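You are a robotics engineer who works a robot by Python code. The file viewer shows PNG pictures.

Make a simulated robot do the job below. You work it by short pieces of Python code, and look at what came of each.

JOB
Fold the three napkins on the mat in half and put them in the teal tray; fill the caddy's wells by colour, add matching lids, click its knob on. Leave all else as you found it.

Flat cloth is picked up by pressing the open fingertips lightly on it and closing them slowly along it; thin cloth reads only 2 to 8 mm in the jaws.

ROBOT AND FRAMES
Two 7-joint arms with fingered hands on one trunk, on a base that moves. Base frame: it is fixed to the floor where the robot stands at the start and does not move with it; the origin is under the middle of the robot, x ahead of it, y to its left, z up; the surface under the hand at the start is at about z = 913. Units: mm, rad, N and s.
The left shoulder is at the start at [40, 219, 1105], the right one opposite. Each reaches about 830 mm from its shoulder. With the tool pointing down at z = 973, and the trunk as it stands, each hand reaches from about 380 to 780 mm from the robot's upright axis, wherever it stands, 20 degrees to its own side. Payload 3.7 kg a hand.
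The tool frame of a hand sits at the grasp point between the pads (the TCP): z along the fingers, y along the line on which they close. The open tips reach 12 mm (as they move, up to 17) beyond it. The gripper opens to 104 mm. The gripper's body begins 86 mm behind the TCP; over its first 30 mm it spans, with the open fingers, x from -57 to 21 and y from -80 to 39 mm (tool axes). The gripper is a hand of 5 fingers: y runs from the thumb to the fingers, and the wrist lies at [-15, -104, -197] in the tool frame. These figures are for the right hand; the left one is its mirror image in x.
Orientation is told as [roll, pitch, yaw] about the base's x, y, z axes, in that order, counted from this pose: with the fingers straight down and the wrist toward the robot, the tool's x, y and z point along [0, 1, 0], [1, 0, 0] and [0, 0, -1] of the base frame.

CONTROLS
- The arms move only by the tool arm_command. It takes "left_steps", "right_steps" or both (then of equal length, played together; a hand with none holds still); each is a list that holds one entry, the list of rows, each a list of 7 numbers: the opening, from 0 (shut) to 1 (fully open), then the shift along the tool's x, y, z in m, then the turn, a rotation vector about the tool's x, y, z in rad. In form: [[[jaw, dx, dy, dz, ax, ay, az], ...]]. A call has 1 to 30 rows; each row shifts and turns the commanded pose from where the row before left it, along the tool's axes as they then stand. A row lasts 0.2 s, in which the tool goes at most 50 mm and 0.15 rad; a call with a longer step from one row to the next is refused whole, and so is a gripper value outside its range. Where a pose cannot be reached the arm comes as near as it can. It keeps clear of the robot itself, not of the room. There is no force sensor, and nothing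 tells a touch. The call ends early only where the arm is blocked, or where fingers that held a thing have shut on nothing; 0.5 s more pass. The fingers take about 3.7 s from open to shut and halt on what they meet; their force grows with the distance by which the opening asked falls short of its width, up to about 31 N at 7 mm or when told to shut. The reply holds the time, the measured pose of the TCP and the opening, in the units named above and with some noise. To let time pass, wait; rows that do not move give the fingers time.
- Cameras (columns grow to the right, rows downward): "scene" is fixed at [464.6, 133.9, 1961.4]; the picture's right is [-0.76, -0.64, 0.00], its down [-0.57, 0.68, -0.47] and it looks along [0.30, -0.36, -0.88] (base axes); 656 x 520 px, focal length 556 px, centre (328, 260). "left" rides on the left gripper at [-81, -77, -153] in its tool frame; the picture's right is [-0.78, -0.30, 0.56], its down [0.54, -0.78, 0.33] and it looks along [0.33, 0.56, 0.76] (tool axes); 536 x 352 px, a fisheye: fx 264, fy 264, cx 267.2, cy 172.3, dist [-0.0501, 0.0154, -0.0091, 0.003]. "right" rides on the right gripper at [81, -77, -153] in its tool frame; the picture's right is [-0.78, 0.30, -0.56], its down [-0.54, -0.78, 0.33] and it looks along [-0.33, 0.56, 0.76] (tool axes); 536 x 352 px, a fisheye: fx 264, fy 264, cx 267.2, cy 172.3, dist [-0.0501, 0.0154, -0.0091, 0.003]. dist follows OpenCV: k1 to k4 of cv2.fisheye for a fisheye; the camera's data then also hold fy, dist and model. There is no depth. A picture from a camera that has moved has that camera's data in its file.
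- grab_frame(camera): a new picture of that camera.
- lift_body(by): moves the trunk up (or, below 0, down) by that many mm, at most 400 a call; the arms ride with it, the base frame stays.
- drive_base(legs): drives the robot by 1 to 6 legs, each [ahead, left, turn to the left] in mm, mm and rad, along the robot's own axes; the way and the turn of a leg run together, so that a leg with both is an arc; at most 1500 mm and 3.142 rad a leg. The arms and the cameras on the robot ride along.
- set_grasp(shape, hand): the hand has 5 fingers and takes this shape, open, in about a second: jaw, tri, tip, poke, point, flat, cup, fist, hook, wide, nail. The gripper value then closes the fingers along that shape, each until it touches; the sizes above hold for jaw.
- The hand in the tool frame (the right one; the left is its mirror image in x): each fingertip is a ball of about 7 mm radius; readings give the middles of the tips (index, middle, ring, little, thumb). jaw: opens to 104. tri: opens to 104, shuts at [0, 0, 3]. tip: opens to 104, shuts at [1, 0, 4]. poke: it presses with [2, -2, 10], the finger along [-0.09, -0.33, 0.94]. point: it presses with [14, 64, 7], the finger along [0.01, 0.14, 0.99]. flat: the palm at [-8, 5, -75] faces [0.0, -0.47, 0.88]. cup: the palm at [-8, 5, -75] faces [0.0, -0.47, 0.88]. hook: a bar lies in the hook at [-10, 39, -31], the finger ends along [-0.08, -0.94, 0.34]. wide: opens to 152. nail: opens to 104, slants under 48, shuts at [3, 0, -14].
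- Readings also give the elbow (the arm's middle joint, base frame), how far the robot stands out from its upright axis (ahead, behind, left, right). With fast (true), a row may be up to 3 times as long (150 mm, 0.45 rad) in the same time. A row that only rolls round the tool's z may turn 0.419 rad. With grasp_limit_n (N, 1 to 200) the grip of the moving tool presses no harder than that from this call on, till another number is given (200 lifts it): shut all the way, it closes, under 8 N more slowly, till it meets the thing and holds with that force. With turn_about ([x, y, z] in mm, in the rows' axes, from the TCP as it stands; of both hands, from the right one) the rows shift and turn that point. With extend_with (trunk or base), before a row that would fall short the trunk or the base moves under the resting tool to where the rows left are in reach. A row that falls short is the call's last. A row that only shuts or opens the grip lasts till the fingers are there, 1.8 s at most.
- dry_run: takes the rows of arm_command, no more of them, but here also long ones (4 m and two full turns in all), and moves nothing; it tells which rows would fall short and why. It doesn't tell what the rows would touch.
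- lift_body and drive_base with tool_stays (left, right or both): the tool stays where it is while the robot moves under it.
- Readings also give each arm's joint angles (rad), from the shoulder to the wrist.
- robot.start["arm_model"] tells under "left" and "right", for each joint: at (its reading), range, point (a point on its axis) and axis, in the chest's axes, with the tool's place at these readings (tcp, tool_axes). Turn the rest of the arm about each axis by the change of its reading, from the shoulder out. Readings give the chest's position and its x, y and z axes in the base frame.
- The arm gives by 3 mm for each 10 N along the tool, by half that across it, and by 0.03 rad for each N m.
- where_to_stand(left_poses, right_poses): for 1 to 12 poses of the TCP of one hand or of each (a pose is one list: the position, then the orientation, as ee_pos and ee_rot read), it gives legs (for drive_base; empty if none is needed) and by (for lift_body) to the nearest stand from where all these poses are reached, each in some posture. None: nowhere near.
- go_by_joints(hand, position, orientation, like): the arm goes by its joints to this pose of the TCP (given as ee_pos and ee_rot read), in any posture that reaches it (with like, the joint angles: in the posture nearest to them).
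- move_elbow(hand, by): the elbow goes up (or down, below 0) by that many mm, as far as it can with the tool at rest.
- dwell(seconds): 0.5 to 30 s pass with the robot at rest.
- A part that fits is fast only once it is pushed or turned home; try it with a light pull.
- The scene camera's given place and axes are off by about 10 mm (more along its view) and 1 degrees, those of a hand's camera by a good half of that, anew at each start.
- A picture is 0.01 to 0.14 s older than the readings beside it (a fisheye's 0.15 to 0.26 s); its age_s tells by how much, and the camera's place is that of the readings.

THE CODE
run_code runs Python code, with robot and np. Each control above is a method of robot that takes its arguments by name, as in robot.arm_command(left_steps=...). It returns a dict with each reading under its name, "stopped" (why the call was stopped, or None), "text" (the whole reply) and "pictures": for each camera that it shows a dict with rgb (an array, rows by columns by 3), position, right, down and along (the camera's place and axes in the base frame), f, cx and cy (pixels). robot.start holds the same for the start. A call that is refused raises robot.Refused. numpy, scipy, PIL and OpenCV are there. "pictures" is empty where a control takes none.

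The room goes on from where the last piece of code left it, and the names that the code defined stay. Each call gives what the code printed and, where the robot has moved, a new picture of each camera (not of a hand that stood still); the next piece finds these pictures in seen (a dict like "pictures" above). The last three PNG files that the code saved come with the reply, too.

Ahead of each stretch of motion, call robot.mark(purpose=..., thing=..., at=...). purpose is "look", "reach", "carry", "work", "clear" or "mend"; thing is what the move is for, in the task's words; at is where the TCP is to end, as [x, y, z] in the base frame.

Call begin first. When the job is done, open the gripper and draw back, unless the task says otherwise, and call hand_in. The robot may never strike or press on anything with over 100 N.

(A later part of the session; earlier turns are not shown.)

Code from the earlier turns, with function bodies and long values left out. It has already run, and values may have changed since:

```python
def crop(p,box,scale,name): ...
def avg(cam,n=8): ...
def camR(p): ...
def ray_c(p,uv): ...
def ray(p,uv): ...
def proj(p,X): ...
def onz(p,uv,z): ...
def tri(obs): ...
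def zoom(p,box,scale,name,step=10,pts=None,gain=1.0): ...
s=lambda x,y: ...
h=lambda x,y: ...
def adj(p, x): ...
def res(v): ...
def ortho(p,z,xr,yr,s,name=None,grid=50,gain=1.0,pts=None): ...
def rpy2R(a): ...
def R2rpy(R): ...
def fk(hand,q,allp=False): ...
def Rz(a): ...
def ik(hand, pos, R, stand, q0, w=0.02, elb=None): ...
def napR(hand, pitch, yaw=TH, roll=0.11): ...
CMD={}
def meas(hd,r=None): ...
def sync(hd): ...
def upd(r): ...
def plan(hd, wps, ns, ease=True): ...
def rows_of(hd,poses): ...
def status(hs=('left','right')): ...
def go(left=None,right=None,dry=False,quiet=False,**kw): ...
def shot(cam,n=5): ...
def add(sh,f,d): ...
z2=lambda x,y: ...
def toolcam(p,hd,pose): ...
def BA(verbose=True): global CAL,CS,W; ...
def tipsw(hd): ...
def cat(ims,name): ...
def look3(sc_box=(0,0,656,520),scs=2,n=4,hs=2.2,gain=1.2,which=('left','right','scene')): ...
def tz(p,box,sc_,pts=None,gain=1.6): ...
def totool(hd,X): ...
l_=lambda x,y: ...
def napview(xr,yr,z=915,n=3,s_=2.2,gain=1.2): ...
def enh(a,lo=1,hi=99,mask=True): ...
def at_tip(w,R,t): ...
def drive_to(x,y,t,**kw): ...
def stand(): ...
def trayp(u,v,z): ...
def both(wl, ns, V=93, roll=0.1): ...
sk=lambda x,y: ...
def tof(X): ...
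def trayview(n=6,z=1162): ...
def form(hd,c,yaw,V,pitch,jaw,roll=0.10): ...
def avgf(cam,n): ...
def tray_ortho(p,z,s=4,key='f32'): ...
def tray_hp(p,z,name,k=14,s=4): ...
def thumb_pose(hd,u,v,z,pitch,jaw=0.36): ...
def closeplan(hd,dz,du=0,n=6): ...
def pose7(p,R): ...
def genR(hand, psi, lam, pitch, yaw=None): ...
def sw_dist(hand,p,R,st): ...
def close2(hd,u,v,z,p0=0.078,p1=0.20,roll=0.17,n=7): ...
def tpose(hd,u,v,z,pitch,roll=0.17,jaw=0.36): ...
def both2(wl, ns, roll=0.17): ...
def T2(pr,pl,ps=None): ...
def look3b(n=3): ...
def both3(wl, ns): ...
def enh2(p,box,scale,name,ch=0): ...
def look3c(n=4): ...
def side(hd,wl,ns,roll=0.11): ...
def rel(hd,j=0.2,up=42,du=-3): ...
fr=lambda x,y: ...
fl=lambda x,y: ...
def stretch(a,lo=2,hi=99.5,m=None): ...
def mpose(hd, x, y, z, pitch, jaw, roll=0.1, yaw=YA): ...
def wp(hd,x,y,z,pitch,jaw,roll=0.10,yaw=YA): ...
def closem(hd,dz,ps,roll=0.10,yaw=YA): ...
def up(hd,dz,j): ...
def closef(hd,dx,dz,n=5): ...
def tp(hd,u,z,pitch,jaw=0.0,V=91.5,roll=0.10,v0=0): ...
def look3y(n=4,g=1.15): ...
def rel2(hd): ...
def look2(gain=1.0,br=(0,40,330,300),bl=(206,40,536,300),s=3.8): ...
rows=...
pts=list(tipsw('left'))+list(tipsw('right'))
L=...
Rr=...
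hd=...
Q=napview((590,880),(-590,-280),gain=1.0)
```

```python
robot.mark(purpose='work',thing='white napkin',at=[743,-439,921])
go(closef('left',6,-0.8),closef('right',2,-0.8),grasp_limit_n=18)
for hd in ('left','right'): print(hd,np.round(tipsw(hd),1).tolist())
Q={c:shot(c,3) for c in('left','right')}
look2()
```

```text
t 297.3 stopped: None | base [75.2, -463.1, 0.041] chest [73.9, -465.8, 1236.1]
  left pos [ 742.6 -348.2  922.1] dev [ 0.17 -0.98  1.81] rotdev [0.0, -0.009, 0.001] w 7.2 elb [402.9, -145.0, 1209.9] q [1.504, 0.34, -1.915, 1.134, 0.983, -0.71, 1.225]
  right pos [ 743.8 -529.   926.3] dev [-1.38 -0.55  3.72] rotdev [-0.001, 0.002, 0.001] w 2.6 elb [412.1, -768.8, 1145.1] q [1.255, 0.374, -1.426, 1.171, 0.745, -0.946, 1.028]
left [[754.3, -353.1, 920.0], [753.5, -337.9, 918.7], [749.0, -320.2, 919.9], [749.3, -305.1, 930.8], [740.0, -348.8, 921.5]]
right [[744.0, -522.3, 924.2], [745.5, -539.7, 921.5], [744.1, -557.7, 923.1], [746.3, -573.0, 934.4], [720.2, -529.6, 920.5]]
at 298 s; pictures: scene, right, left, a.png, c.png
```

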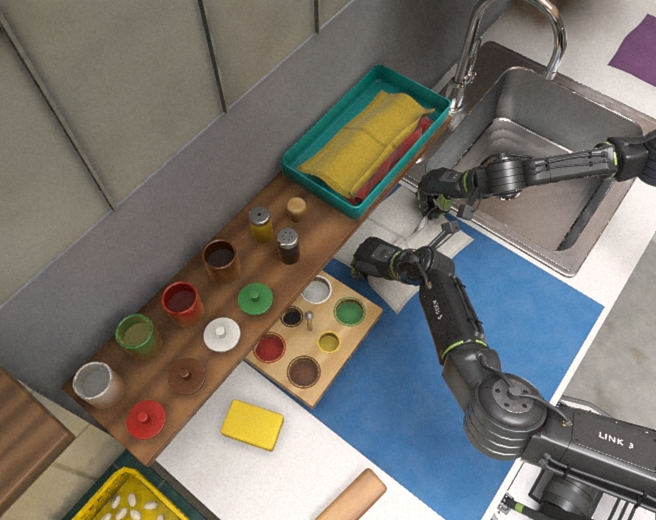

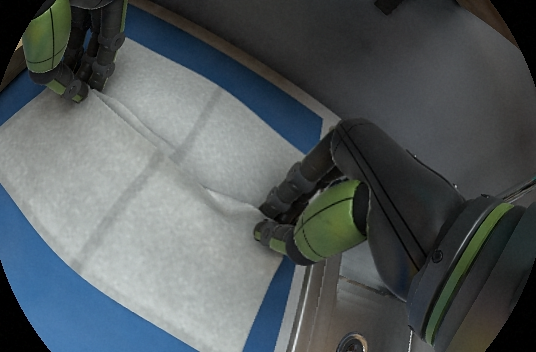

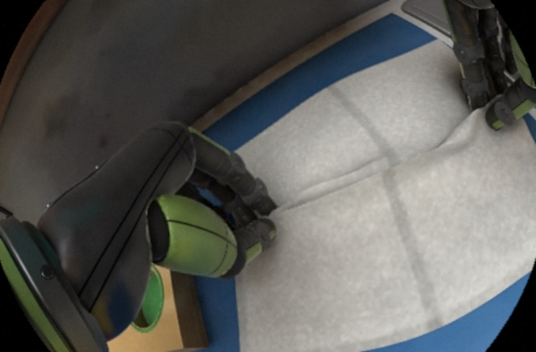

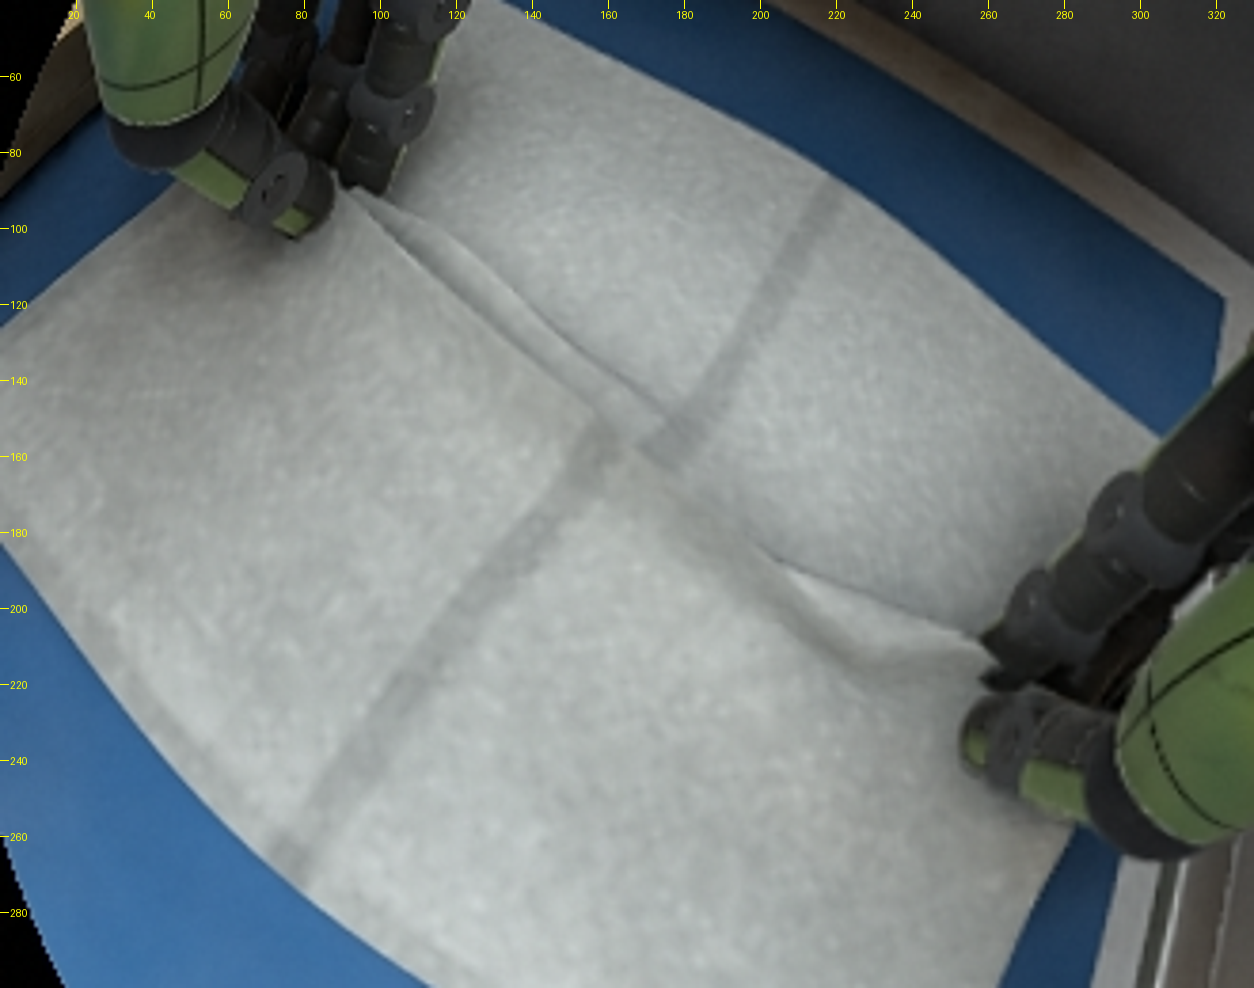

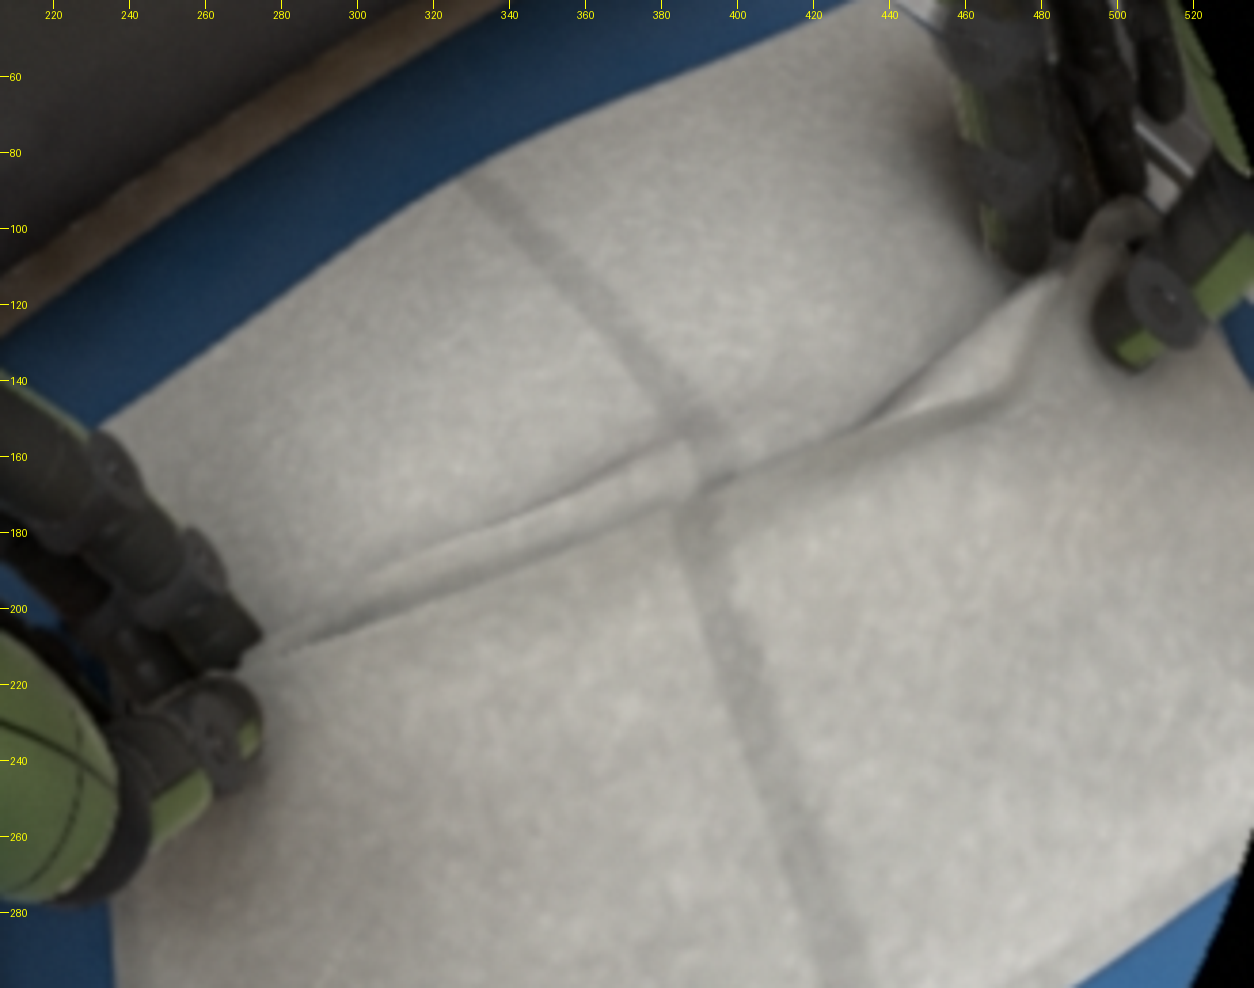

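```python
robot.mark(purpose='work',thing='white napkin',at=[741,-439,967])
def liftrows(hd,seq):
    p,R,_=CMD[hd]; return [(p+np.array(d,float),R,0.0) for d in seq]
L=liftrows('left',[(0,0,.6),(0,0,1.2),(0,0,1.6),(0,0,2.0),(0,0,2.4),(0,0,2.8),(0,0,5),(0,0,10),(0,0,18),(-1,0,28),(-2,0,38),(-3,0,45)])
Rr=liftrows('right',[(0,0,1.0),(0,0,1.8),(0,0,2.4),(0,0,2.8),(0,0,3.2),(0,0,3.6),(0,0,5),(0,0,10),(0,0,18),(-1,0,27),(-2,0,36),(-3,0,43)])
go(L,Rr)
for hd in ('left','right'): print(hd,np.round(tipsw(hd),1).tolist())
Q={c:shot(c,3) for c in('left','right','scene')}
ortho(Q['scene'],915,(590,880),(-590,-280),3,'b.png')
look2()
```

```text
t 301.0 stopped: None | base [75.2, -463.1, 0.041] chest [76.2, -465.7, 1232.9]
  left pos [ 739.1 -347.9  964.6] dev [-0.33 -0.68 -0.69] rotdev [0.002, -0.005, 0.001] w 5.4 elb [399.8, -134.0, 1235.9] q [1.6, 0.377, -1.909, 1.227, 1.045, -0.78, 1.208]
  right pos [ 741.4 -529.1  965.5] dev [-0.78 -0.65 -0.08] rotdev [-0.002, -0.002, -0.0] w 0.0 elb [415.1, -779.1, 1165.0] q [1.332, 0.408, -1.426, 1.257, 0.796, -1.025, 1.038]
left [[751.7, -352.5, 961.6], [748.9, -336.7, 960.8], [743.9, -319.5, 962.9], [744.1, -304.7, 972.4], [736.3, -349.1, 963.1]]
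right [[740.8, -523.2, 963.1], [741.2, -540.5, 960.8], [741.7, -557.8, 962.3], [743.9, -573.1, 973.6], [726.8, -527.7, 961.4]]
at 301 s; pictures: scene, right, left, b.png, a.png, c.png
```

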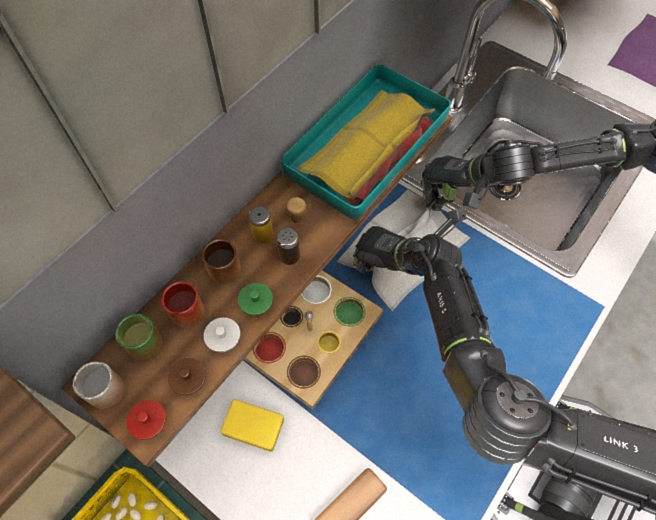

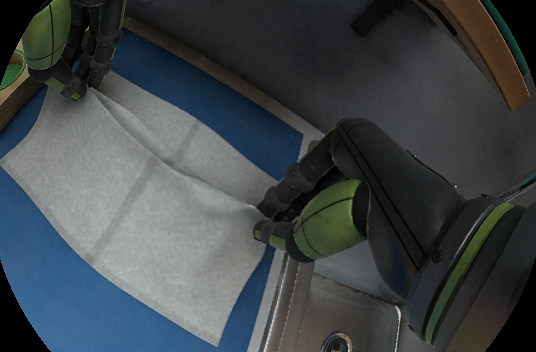

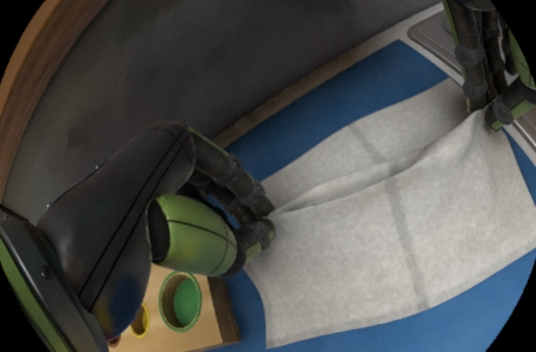

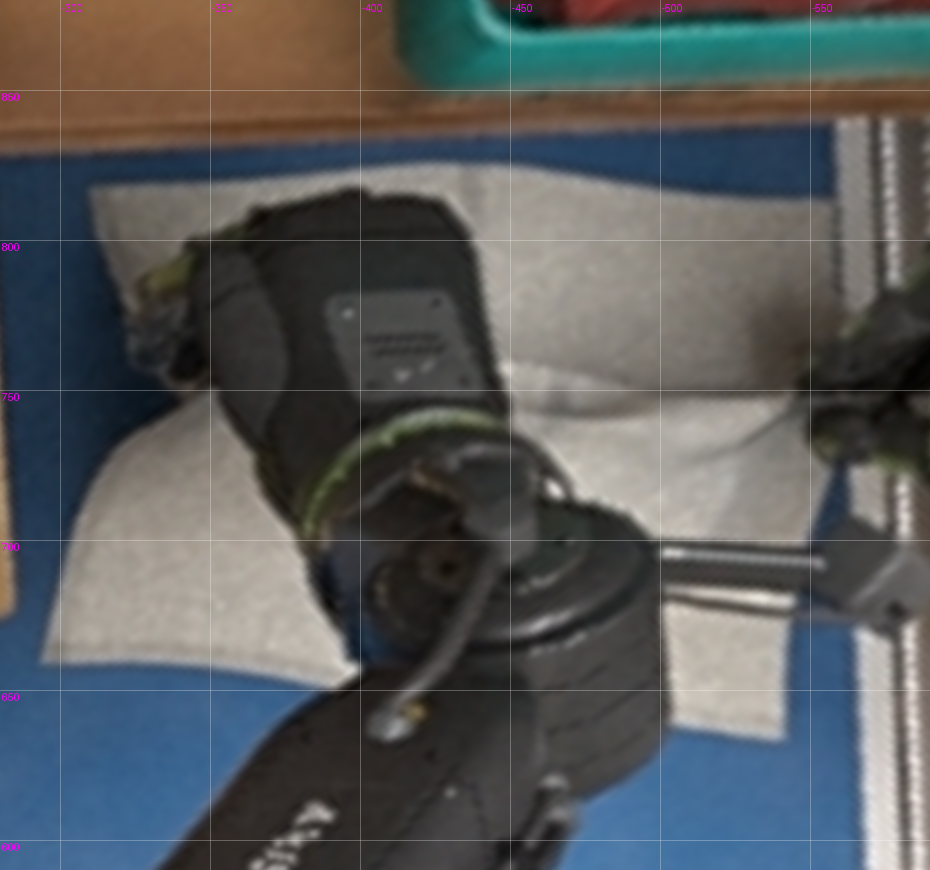

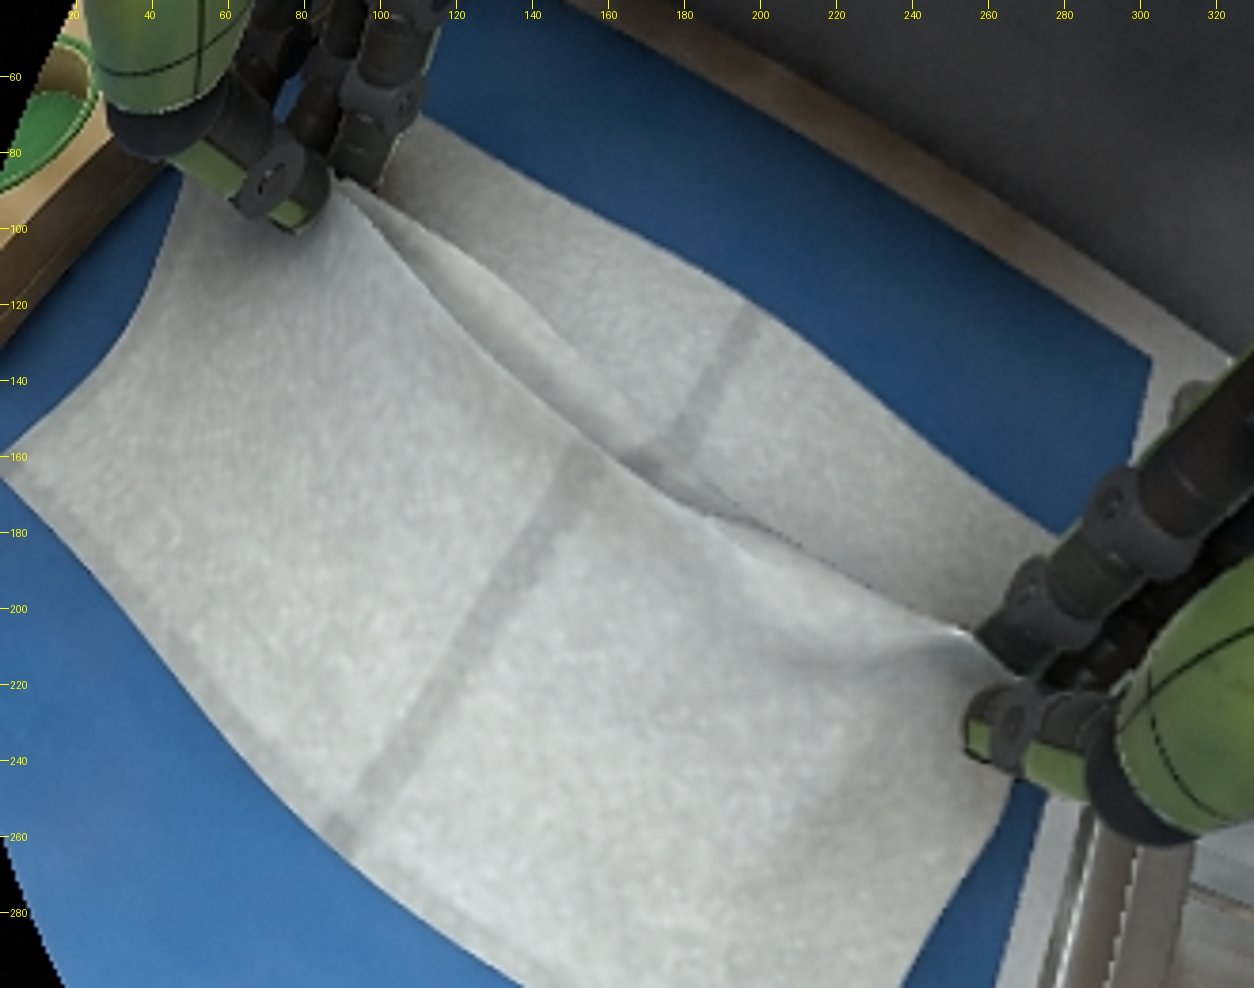

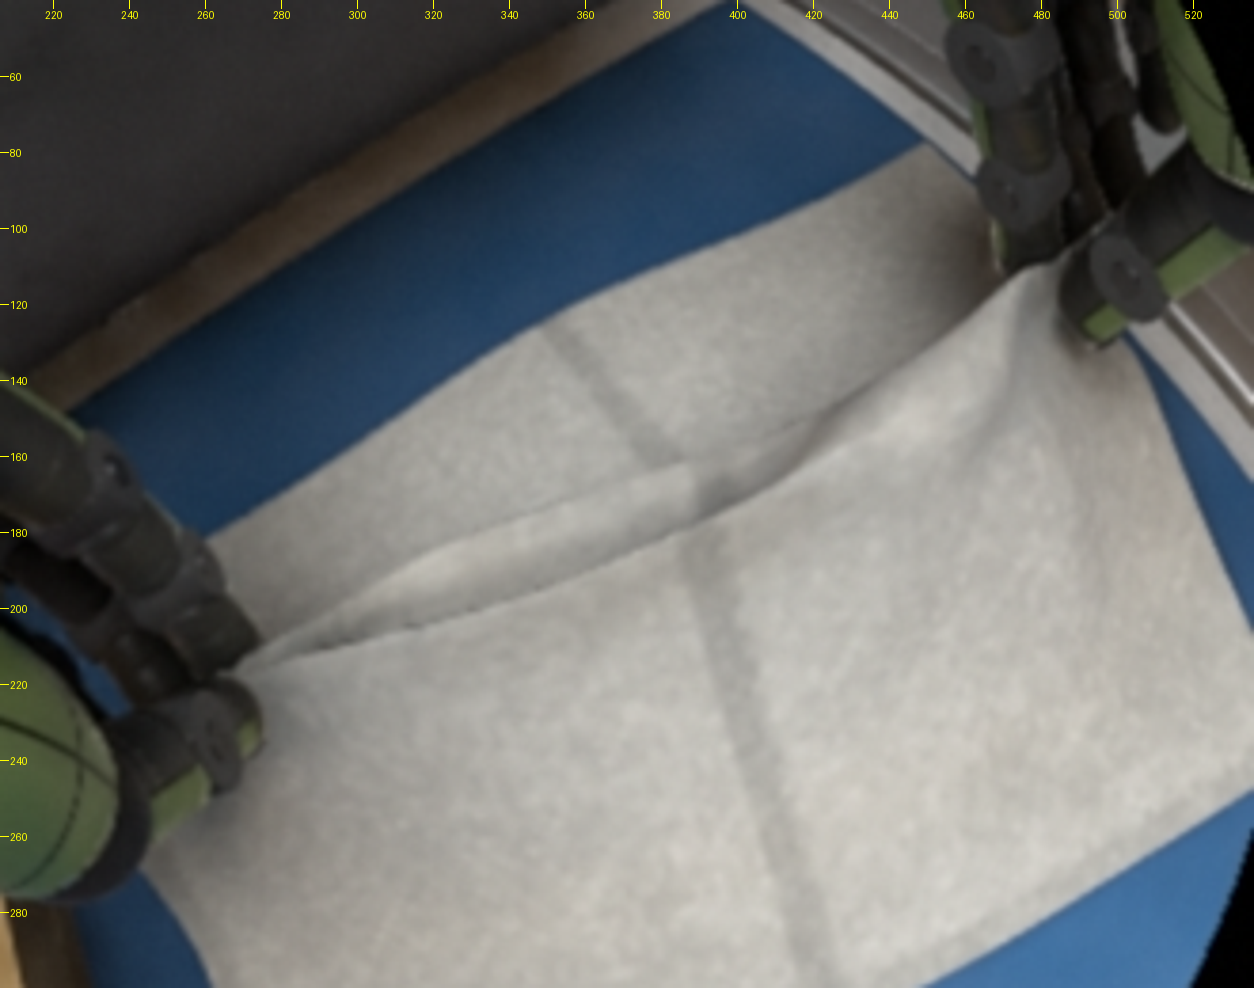

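```python
DU={'left':-7.0,'right':3.0}
def tpw(hd,u,z,pitch,jaw=0.0,V=91.5): return tp(hd,u+DU[hd],z,pitch,jaw,V)
PL={}
for hd in ('left','right'):
    p0=CMD[hd][0]; y=p0[1]; d=DU[hd]
    PL[hd]=plan(hd,[wp(hd,722+d/2,y,1010,0.10,0),wp(hd,696+d,y,1075,0.14,0),wp(hd,688+d,y+1,1165,0.24,0),tpw(hd,-150,1268,.36),tpw(hd,-112,1334,.5)],[4,4,4,5,5])
r=go(PL['left'],PL['right'],dry=True)
```

```text
left 22 rows, max step 23.8 0.037
right 22 rows, max step 23.8 0.037
every row is in reach
left fingertips at the last pose, as now bent (base frame): [[737.0, -349.0, 1336.0], [735.0, -333.0, 1333.0], [729.0, -316.0, 1333.0], [725.0, -301.0, 1343.0], [722.0, -346.0, 1331.0]]
right fingertips at the last pose, as now bent (base frame): [[744.0, -520.0, 1331.0], [746.0, -538.0, 1329.0], [746.0, -554.0, 1331.0], [744.0, -571.0, 1342.0], [732.0, -526.0, 1324.0]]
at 301 s; pictures: scene
```

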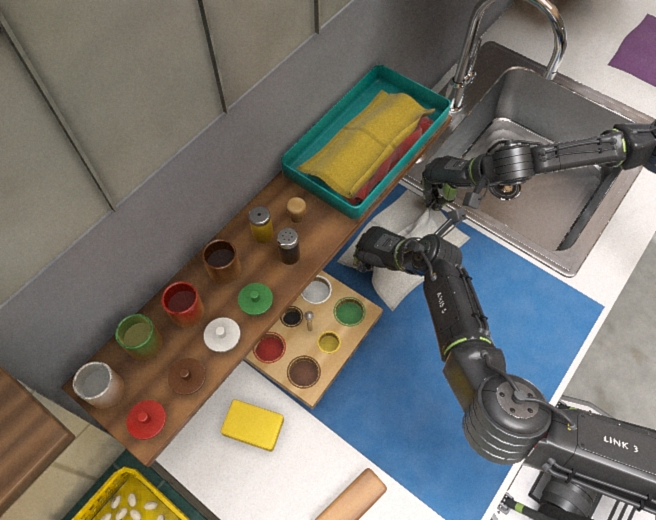

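```python
robot.mark(purpose='carry',thing='white napkin',at=[float(x) for x in trayp(-114,0,1334)])
go(PL['left'],PL['right'])
Q={c:shot(c,4) for c in('left','right','scene')}
zoom(Q['right'],(0,40,330,352),3.4,'a.png',gain=1.0,step=20); zoom(Q['left'],(206,40,536,352),3.4,'b.png',gain=1.0,step=20)
zoom(Q['scene'],(300,60,500,240),6,'c.png',step=20)
```

```text
t 306.0 stopped: None | base [75.2, -463.1, 0.041] chest [75.5, -465.7, 1232.8]
  left pos [ 725.1 -344.7 1333.3] dev [-1.63 -1.14 -0.7 ] rotdev [0.002, -0.003, -0.003] w 5.4 elb [342.0, -105.8, 1388.2] q [2.142, 0.483, -1.714, 1.41, 1.122, -1.04, 1.122]
  right pos [ 743.7 -526.7 1334.4] dev [-0.98 -0.75  0.4 ] rotdev [0.001, -0.003, 0.001] w 0.0 elb [410.0, -783.0, 1315.9] q [1.829, 0.417, -1.218, 1.349, 0.853, -1.267, 0.922]
at 306 s; pictures: scene, right, left, a.png, b.png, c.png
```

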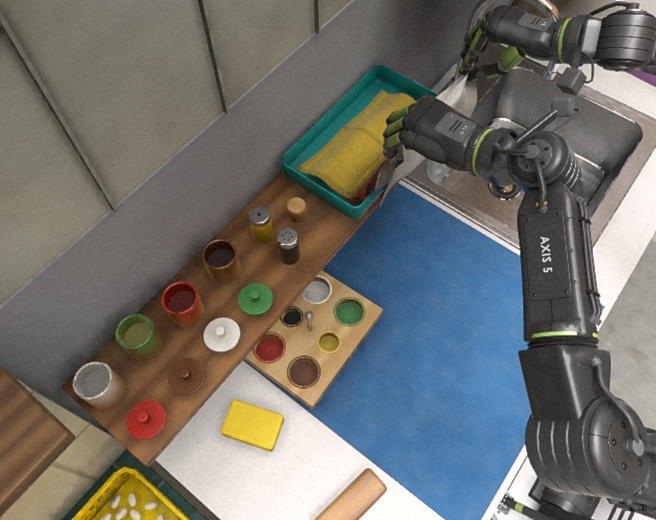

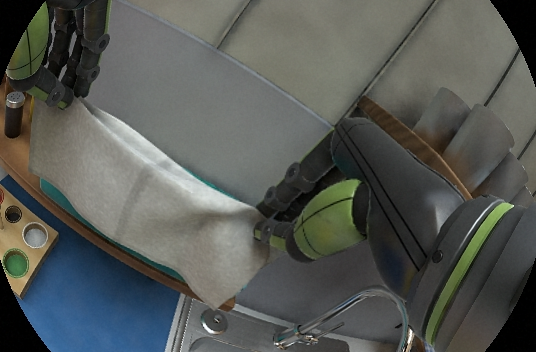

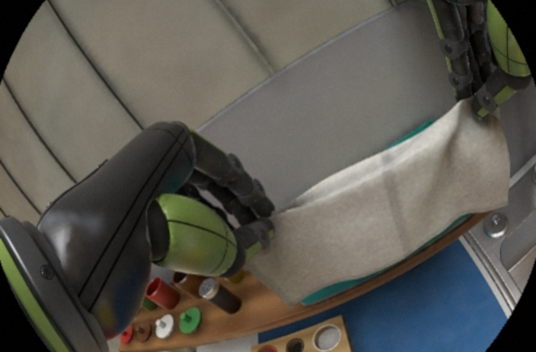

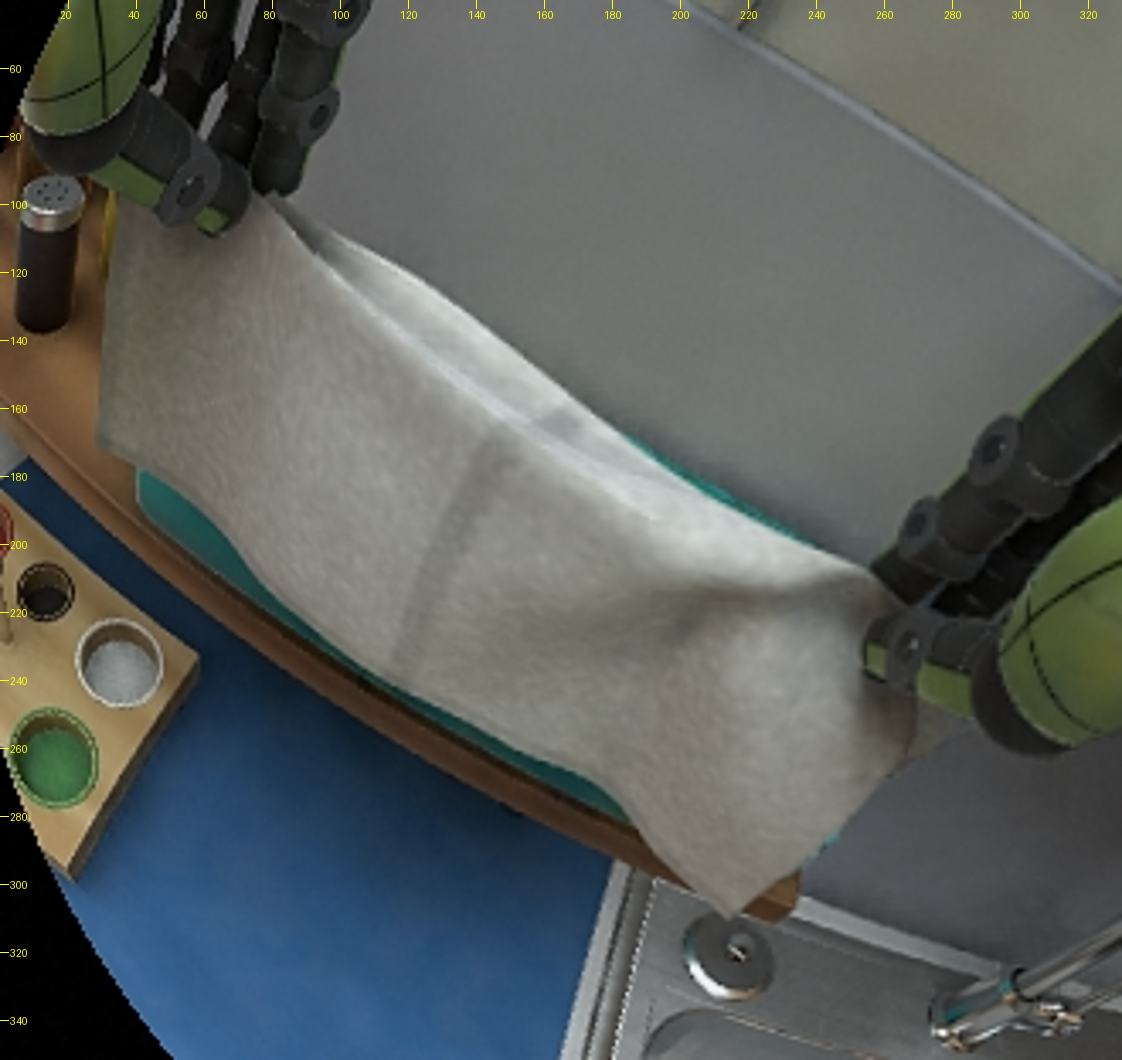

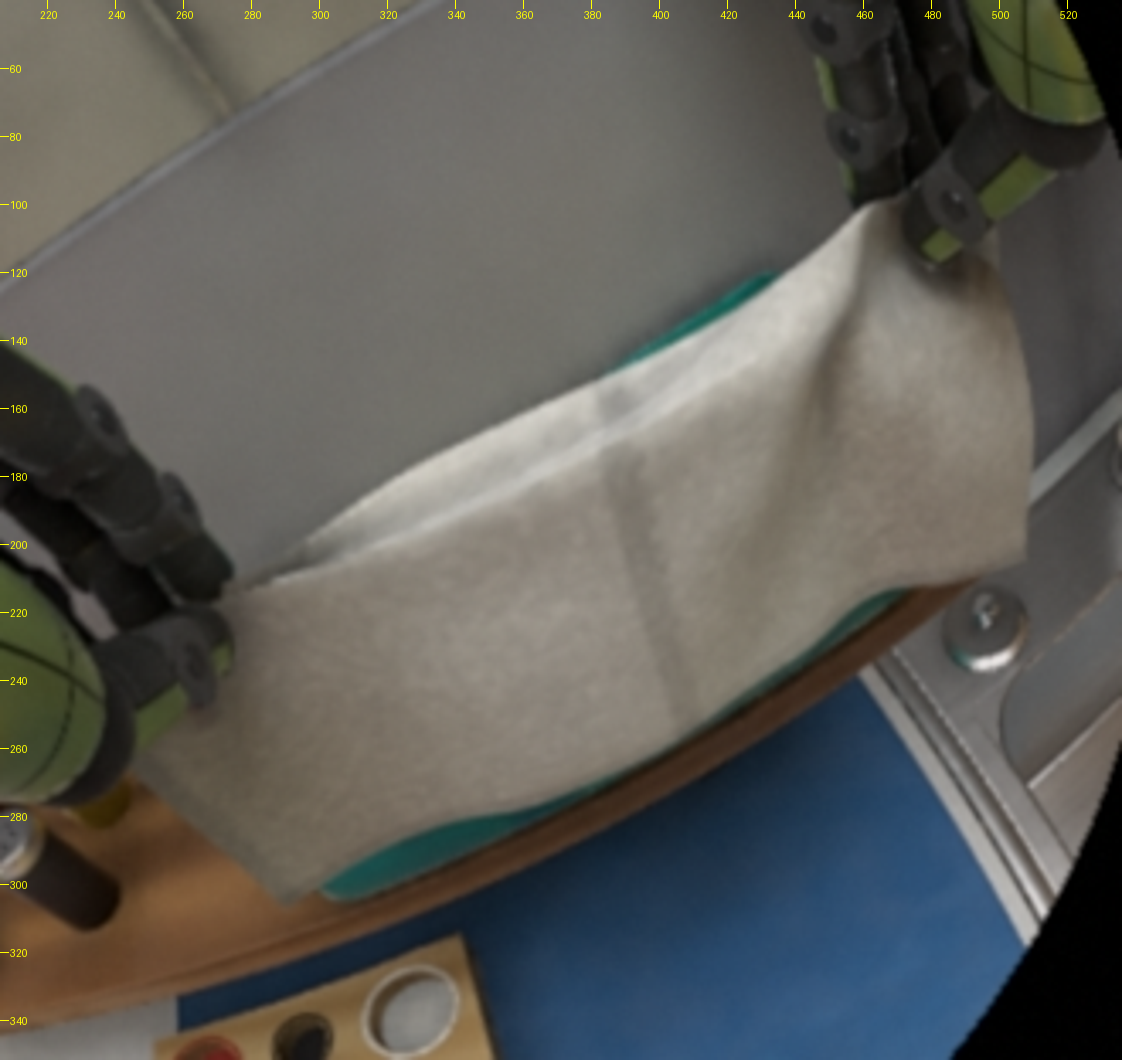

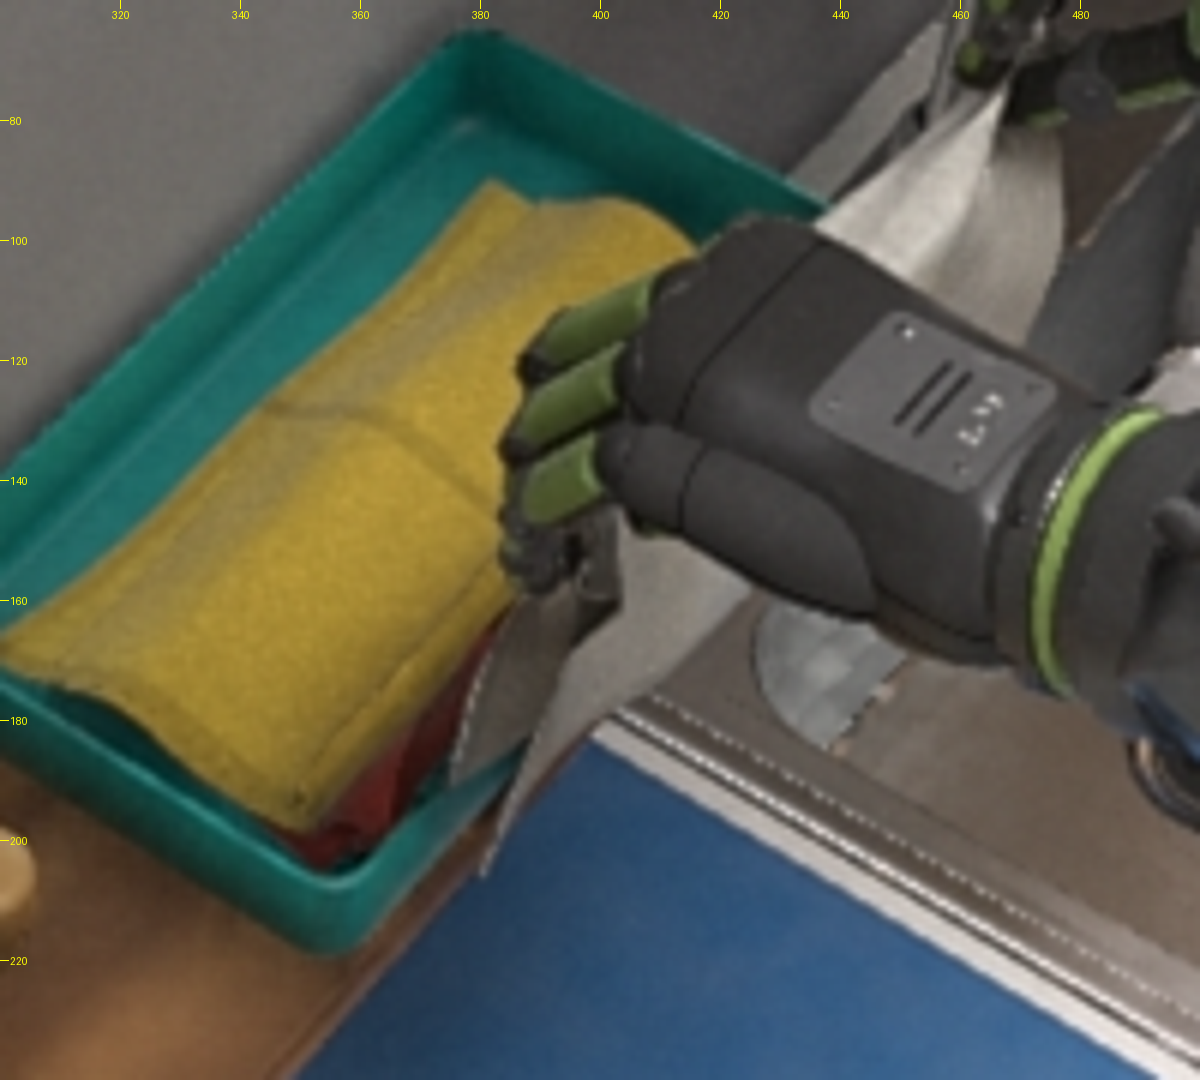

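```python
for nm,a,b,c in [('NL',(29,170),(290,307),(380.5,206)),('NL2',(29,170),(290,307),None),('NR',(215,310),(507,204),None),('mid',(118,243),(408,253),None),('crest near',(148,165),(388,171),None),('crest far',(168,160),(385,151),None)]:
    X=T2(a,b,c); print(nm,np.round(tof(X[0]),1),np.round(X[1],1).tolist())
for hd in ('left','right'): print(hd,np.round([tof(t) for t in tipsw(hd)],0).tolist())
for z in (1215,1225,1235,1245): print(z,np.round(tof(onz(Q['scene'],(375,191),z)),1))
st=stand()
for w in [(62,1303,.8),(66,1303,.85),(70,1300,.9),(70,1295,.8),(66,1295,.8)]:
    print(w,[round(sw_dist(hd,*tpw(hd,*w)[:2],st),1) for hd in('left','right')])
```

```text
NL [-114.7  135.7 1220.8] [[-1.9, 2.0], [-0.2, -1.5], [-0.5, -0.8]]
NL2 [-112.9  136.5 1219.5] [[-1.4, 1.6], [-0.4, -2.2]]
NR [-133.3 -109.6 1209.1] [[-0.6, 1.0], [-0.5, -1.1]]
mid [-110.     6.7 1207.4] [[-0.2, 0.3], [-0.1, -0.4]]
crest near [-132.3    1.  1331.6] [[-1.2, 1.8], [-1.0, -2.1]]
crest far [-109.    -7.1 1327.9] [[-0.3, 0.6], [-0.3, -0.6]]
left [[-108.0, 85.0, 1336.0], [-110.0, 101.0, 1334.0], [-115.0, 119.0, 1334.0], [-118.0, 133.0, 1343.0], [-123.0, 90.0, 1333.0]]
right [[-109.0, -86.0, 1332.0], [-109.0, -104.0, 1330.0], [-109.0, -121.0, 1331.0], [-112.0, -136.0, 1342.0], [-122.0, -90.0, 1325.0]]
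1215 [ -90.8  114.5 1215. ]
1225 [ -94.3  120.9 1225. ]
1235 [ -97.8  127.2 1235. ]
1245 [-101.3  133.6 1245. ]
(62, 1303, 0.8) [np.float64(600.1), np.float64(611.7)]
(66, 1303, 0.85) [np.float64(599.1), np.float64(610.7)]
(70, 1300, 0.9) [np.float64(598.2), np.float64(609.9)]
(70, 1295, 0.8) [np.float64(606.2), np.float64(617.8)]
(66, 1295, 0.8) [np.float64(602.3), np.float64(613.9)]
at 306 s; pictures: none, as the robot has not moved
```

```python
PL={}
for hd in ('left','right'):
    PL[hd]=plan(hd,[tpw(hd,5,1334,.68),tpw(hd,56,1303,.83),tpw(hd,56,1284,.79),tpw(hd,47,1270,.74),tpw(hd,26,1250,.6),tpw(hd,-3,1224,.42),tpw(hd,-24,1206,.28)],[7,6,4,2,3,3,4])
    print(hd,max(sw_dist(hd,p,R,st) for p,R,j in PL[hd]))
r=go(PL['left'],PL['right'],dry=True)
```

```text
left 591.4489333559166
right 603.1325484750403
left 29 rows, max step 22.4 0.065
right 29 rows, max step 22.4 0.065
every row is in reach
left fingertips at the last pose, as now bent (base frame): [[826.0, -345.0, 1205.0], [824.0, -329.0, 1203.0], [817.0, -312.0, 1204.0], [816.0, -297.0, 1215.0], [810.0, -341.0, 1205.0]]
right fingertips at the last pose, as now bent (base frame): [[832.0, -517.0, 1204.0], [833.0, -534.0, 1201.0], [833.0, -551.0, 1203.0], [834.0, -567.0, 1214.0], [819.0, -522.0, 1199.0]]
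at 306 s; pictures: scene
```

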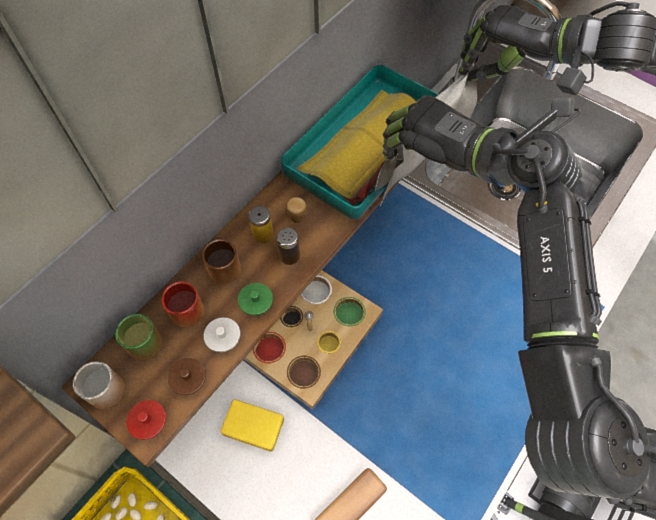

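```python
def tpw(hd,u,z,pitch,jaw=0.0,V=91.5): return tp(hd,u+DU[hd],z,pitch,jaw,V,v0=-3)
robot.mark(purpose='carry',thing='white napkin',at=[float(x) for x in trayp(-26,-3,1206)])
for hd in ('left','right'):
    PL[hd]=plan(hd,[tpw(hd,8,1334,.68),tpw(hd,61,1303,.84)],[7,7])
    print(hd,max(sw_dist(hd,p,R,st) for p,R,j in PL[hd]))
go(PL['left'],PL['right'])
Q={c:shot(c,4) for c in('left','right','scene')}
zoom(Q['right'],(0,40,330,352),3.4,'a.png',gain=1.2,step=20); zoom(Q['left'],(206,40,536,352),3.4,'b.png',gain=1.2,step=20)
zoom(Q['scene'],(270,30,470,230),5.5,'c.png',step=20)
```

```text
left 595.6200322481767
right 606.3441129340248
t 310.2 stopped: None | base [75.2, -463.1, 0.041] chest [76.8, -465.4, 1233.7]
  left pos [ 897.3 -339.2 1302.6] dev [-2.4  -0.16 -0.4 ] rotdev [0.001, -0.001, -0.003] w 5.4 elb [406.9, -203.2, 1313.0] q [1.833, 0.155, -1.724, 0.656, 0.707, -0.469, 1.164]
  right pos [ 919.3 -521.6 1303.9] dev [ 1.65 -0.17  0.9 ] rotdev [-0.001, 0.002, -0.005] w 0.0 elb [433.1, -660.9, 1286.7] q [1.716, 0.03, -1.225, 0.414, 0.593, -0.457, 0.749]
at 310 s; pictures: scene, right, left, a.png, b.png, c.png
```

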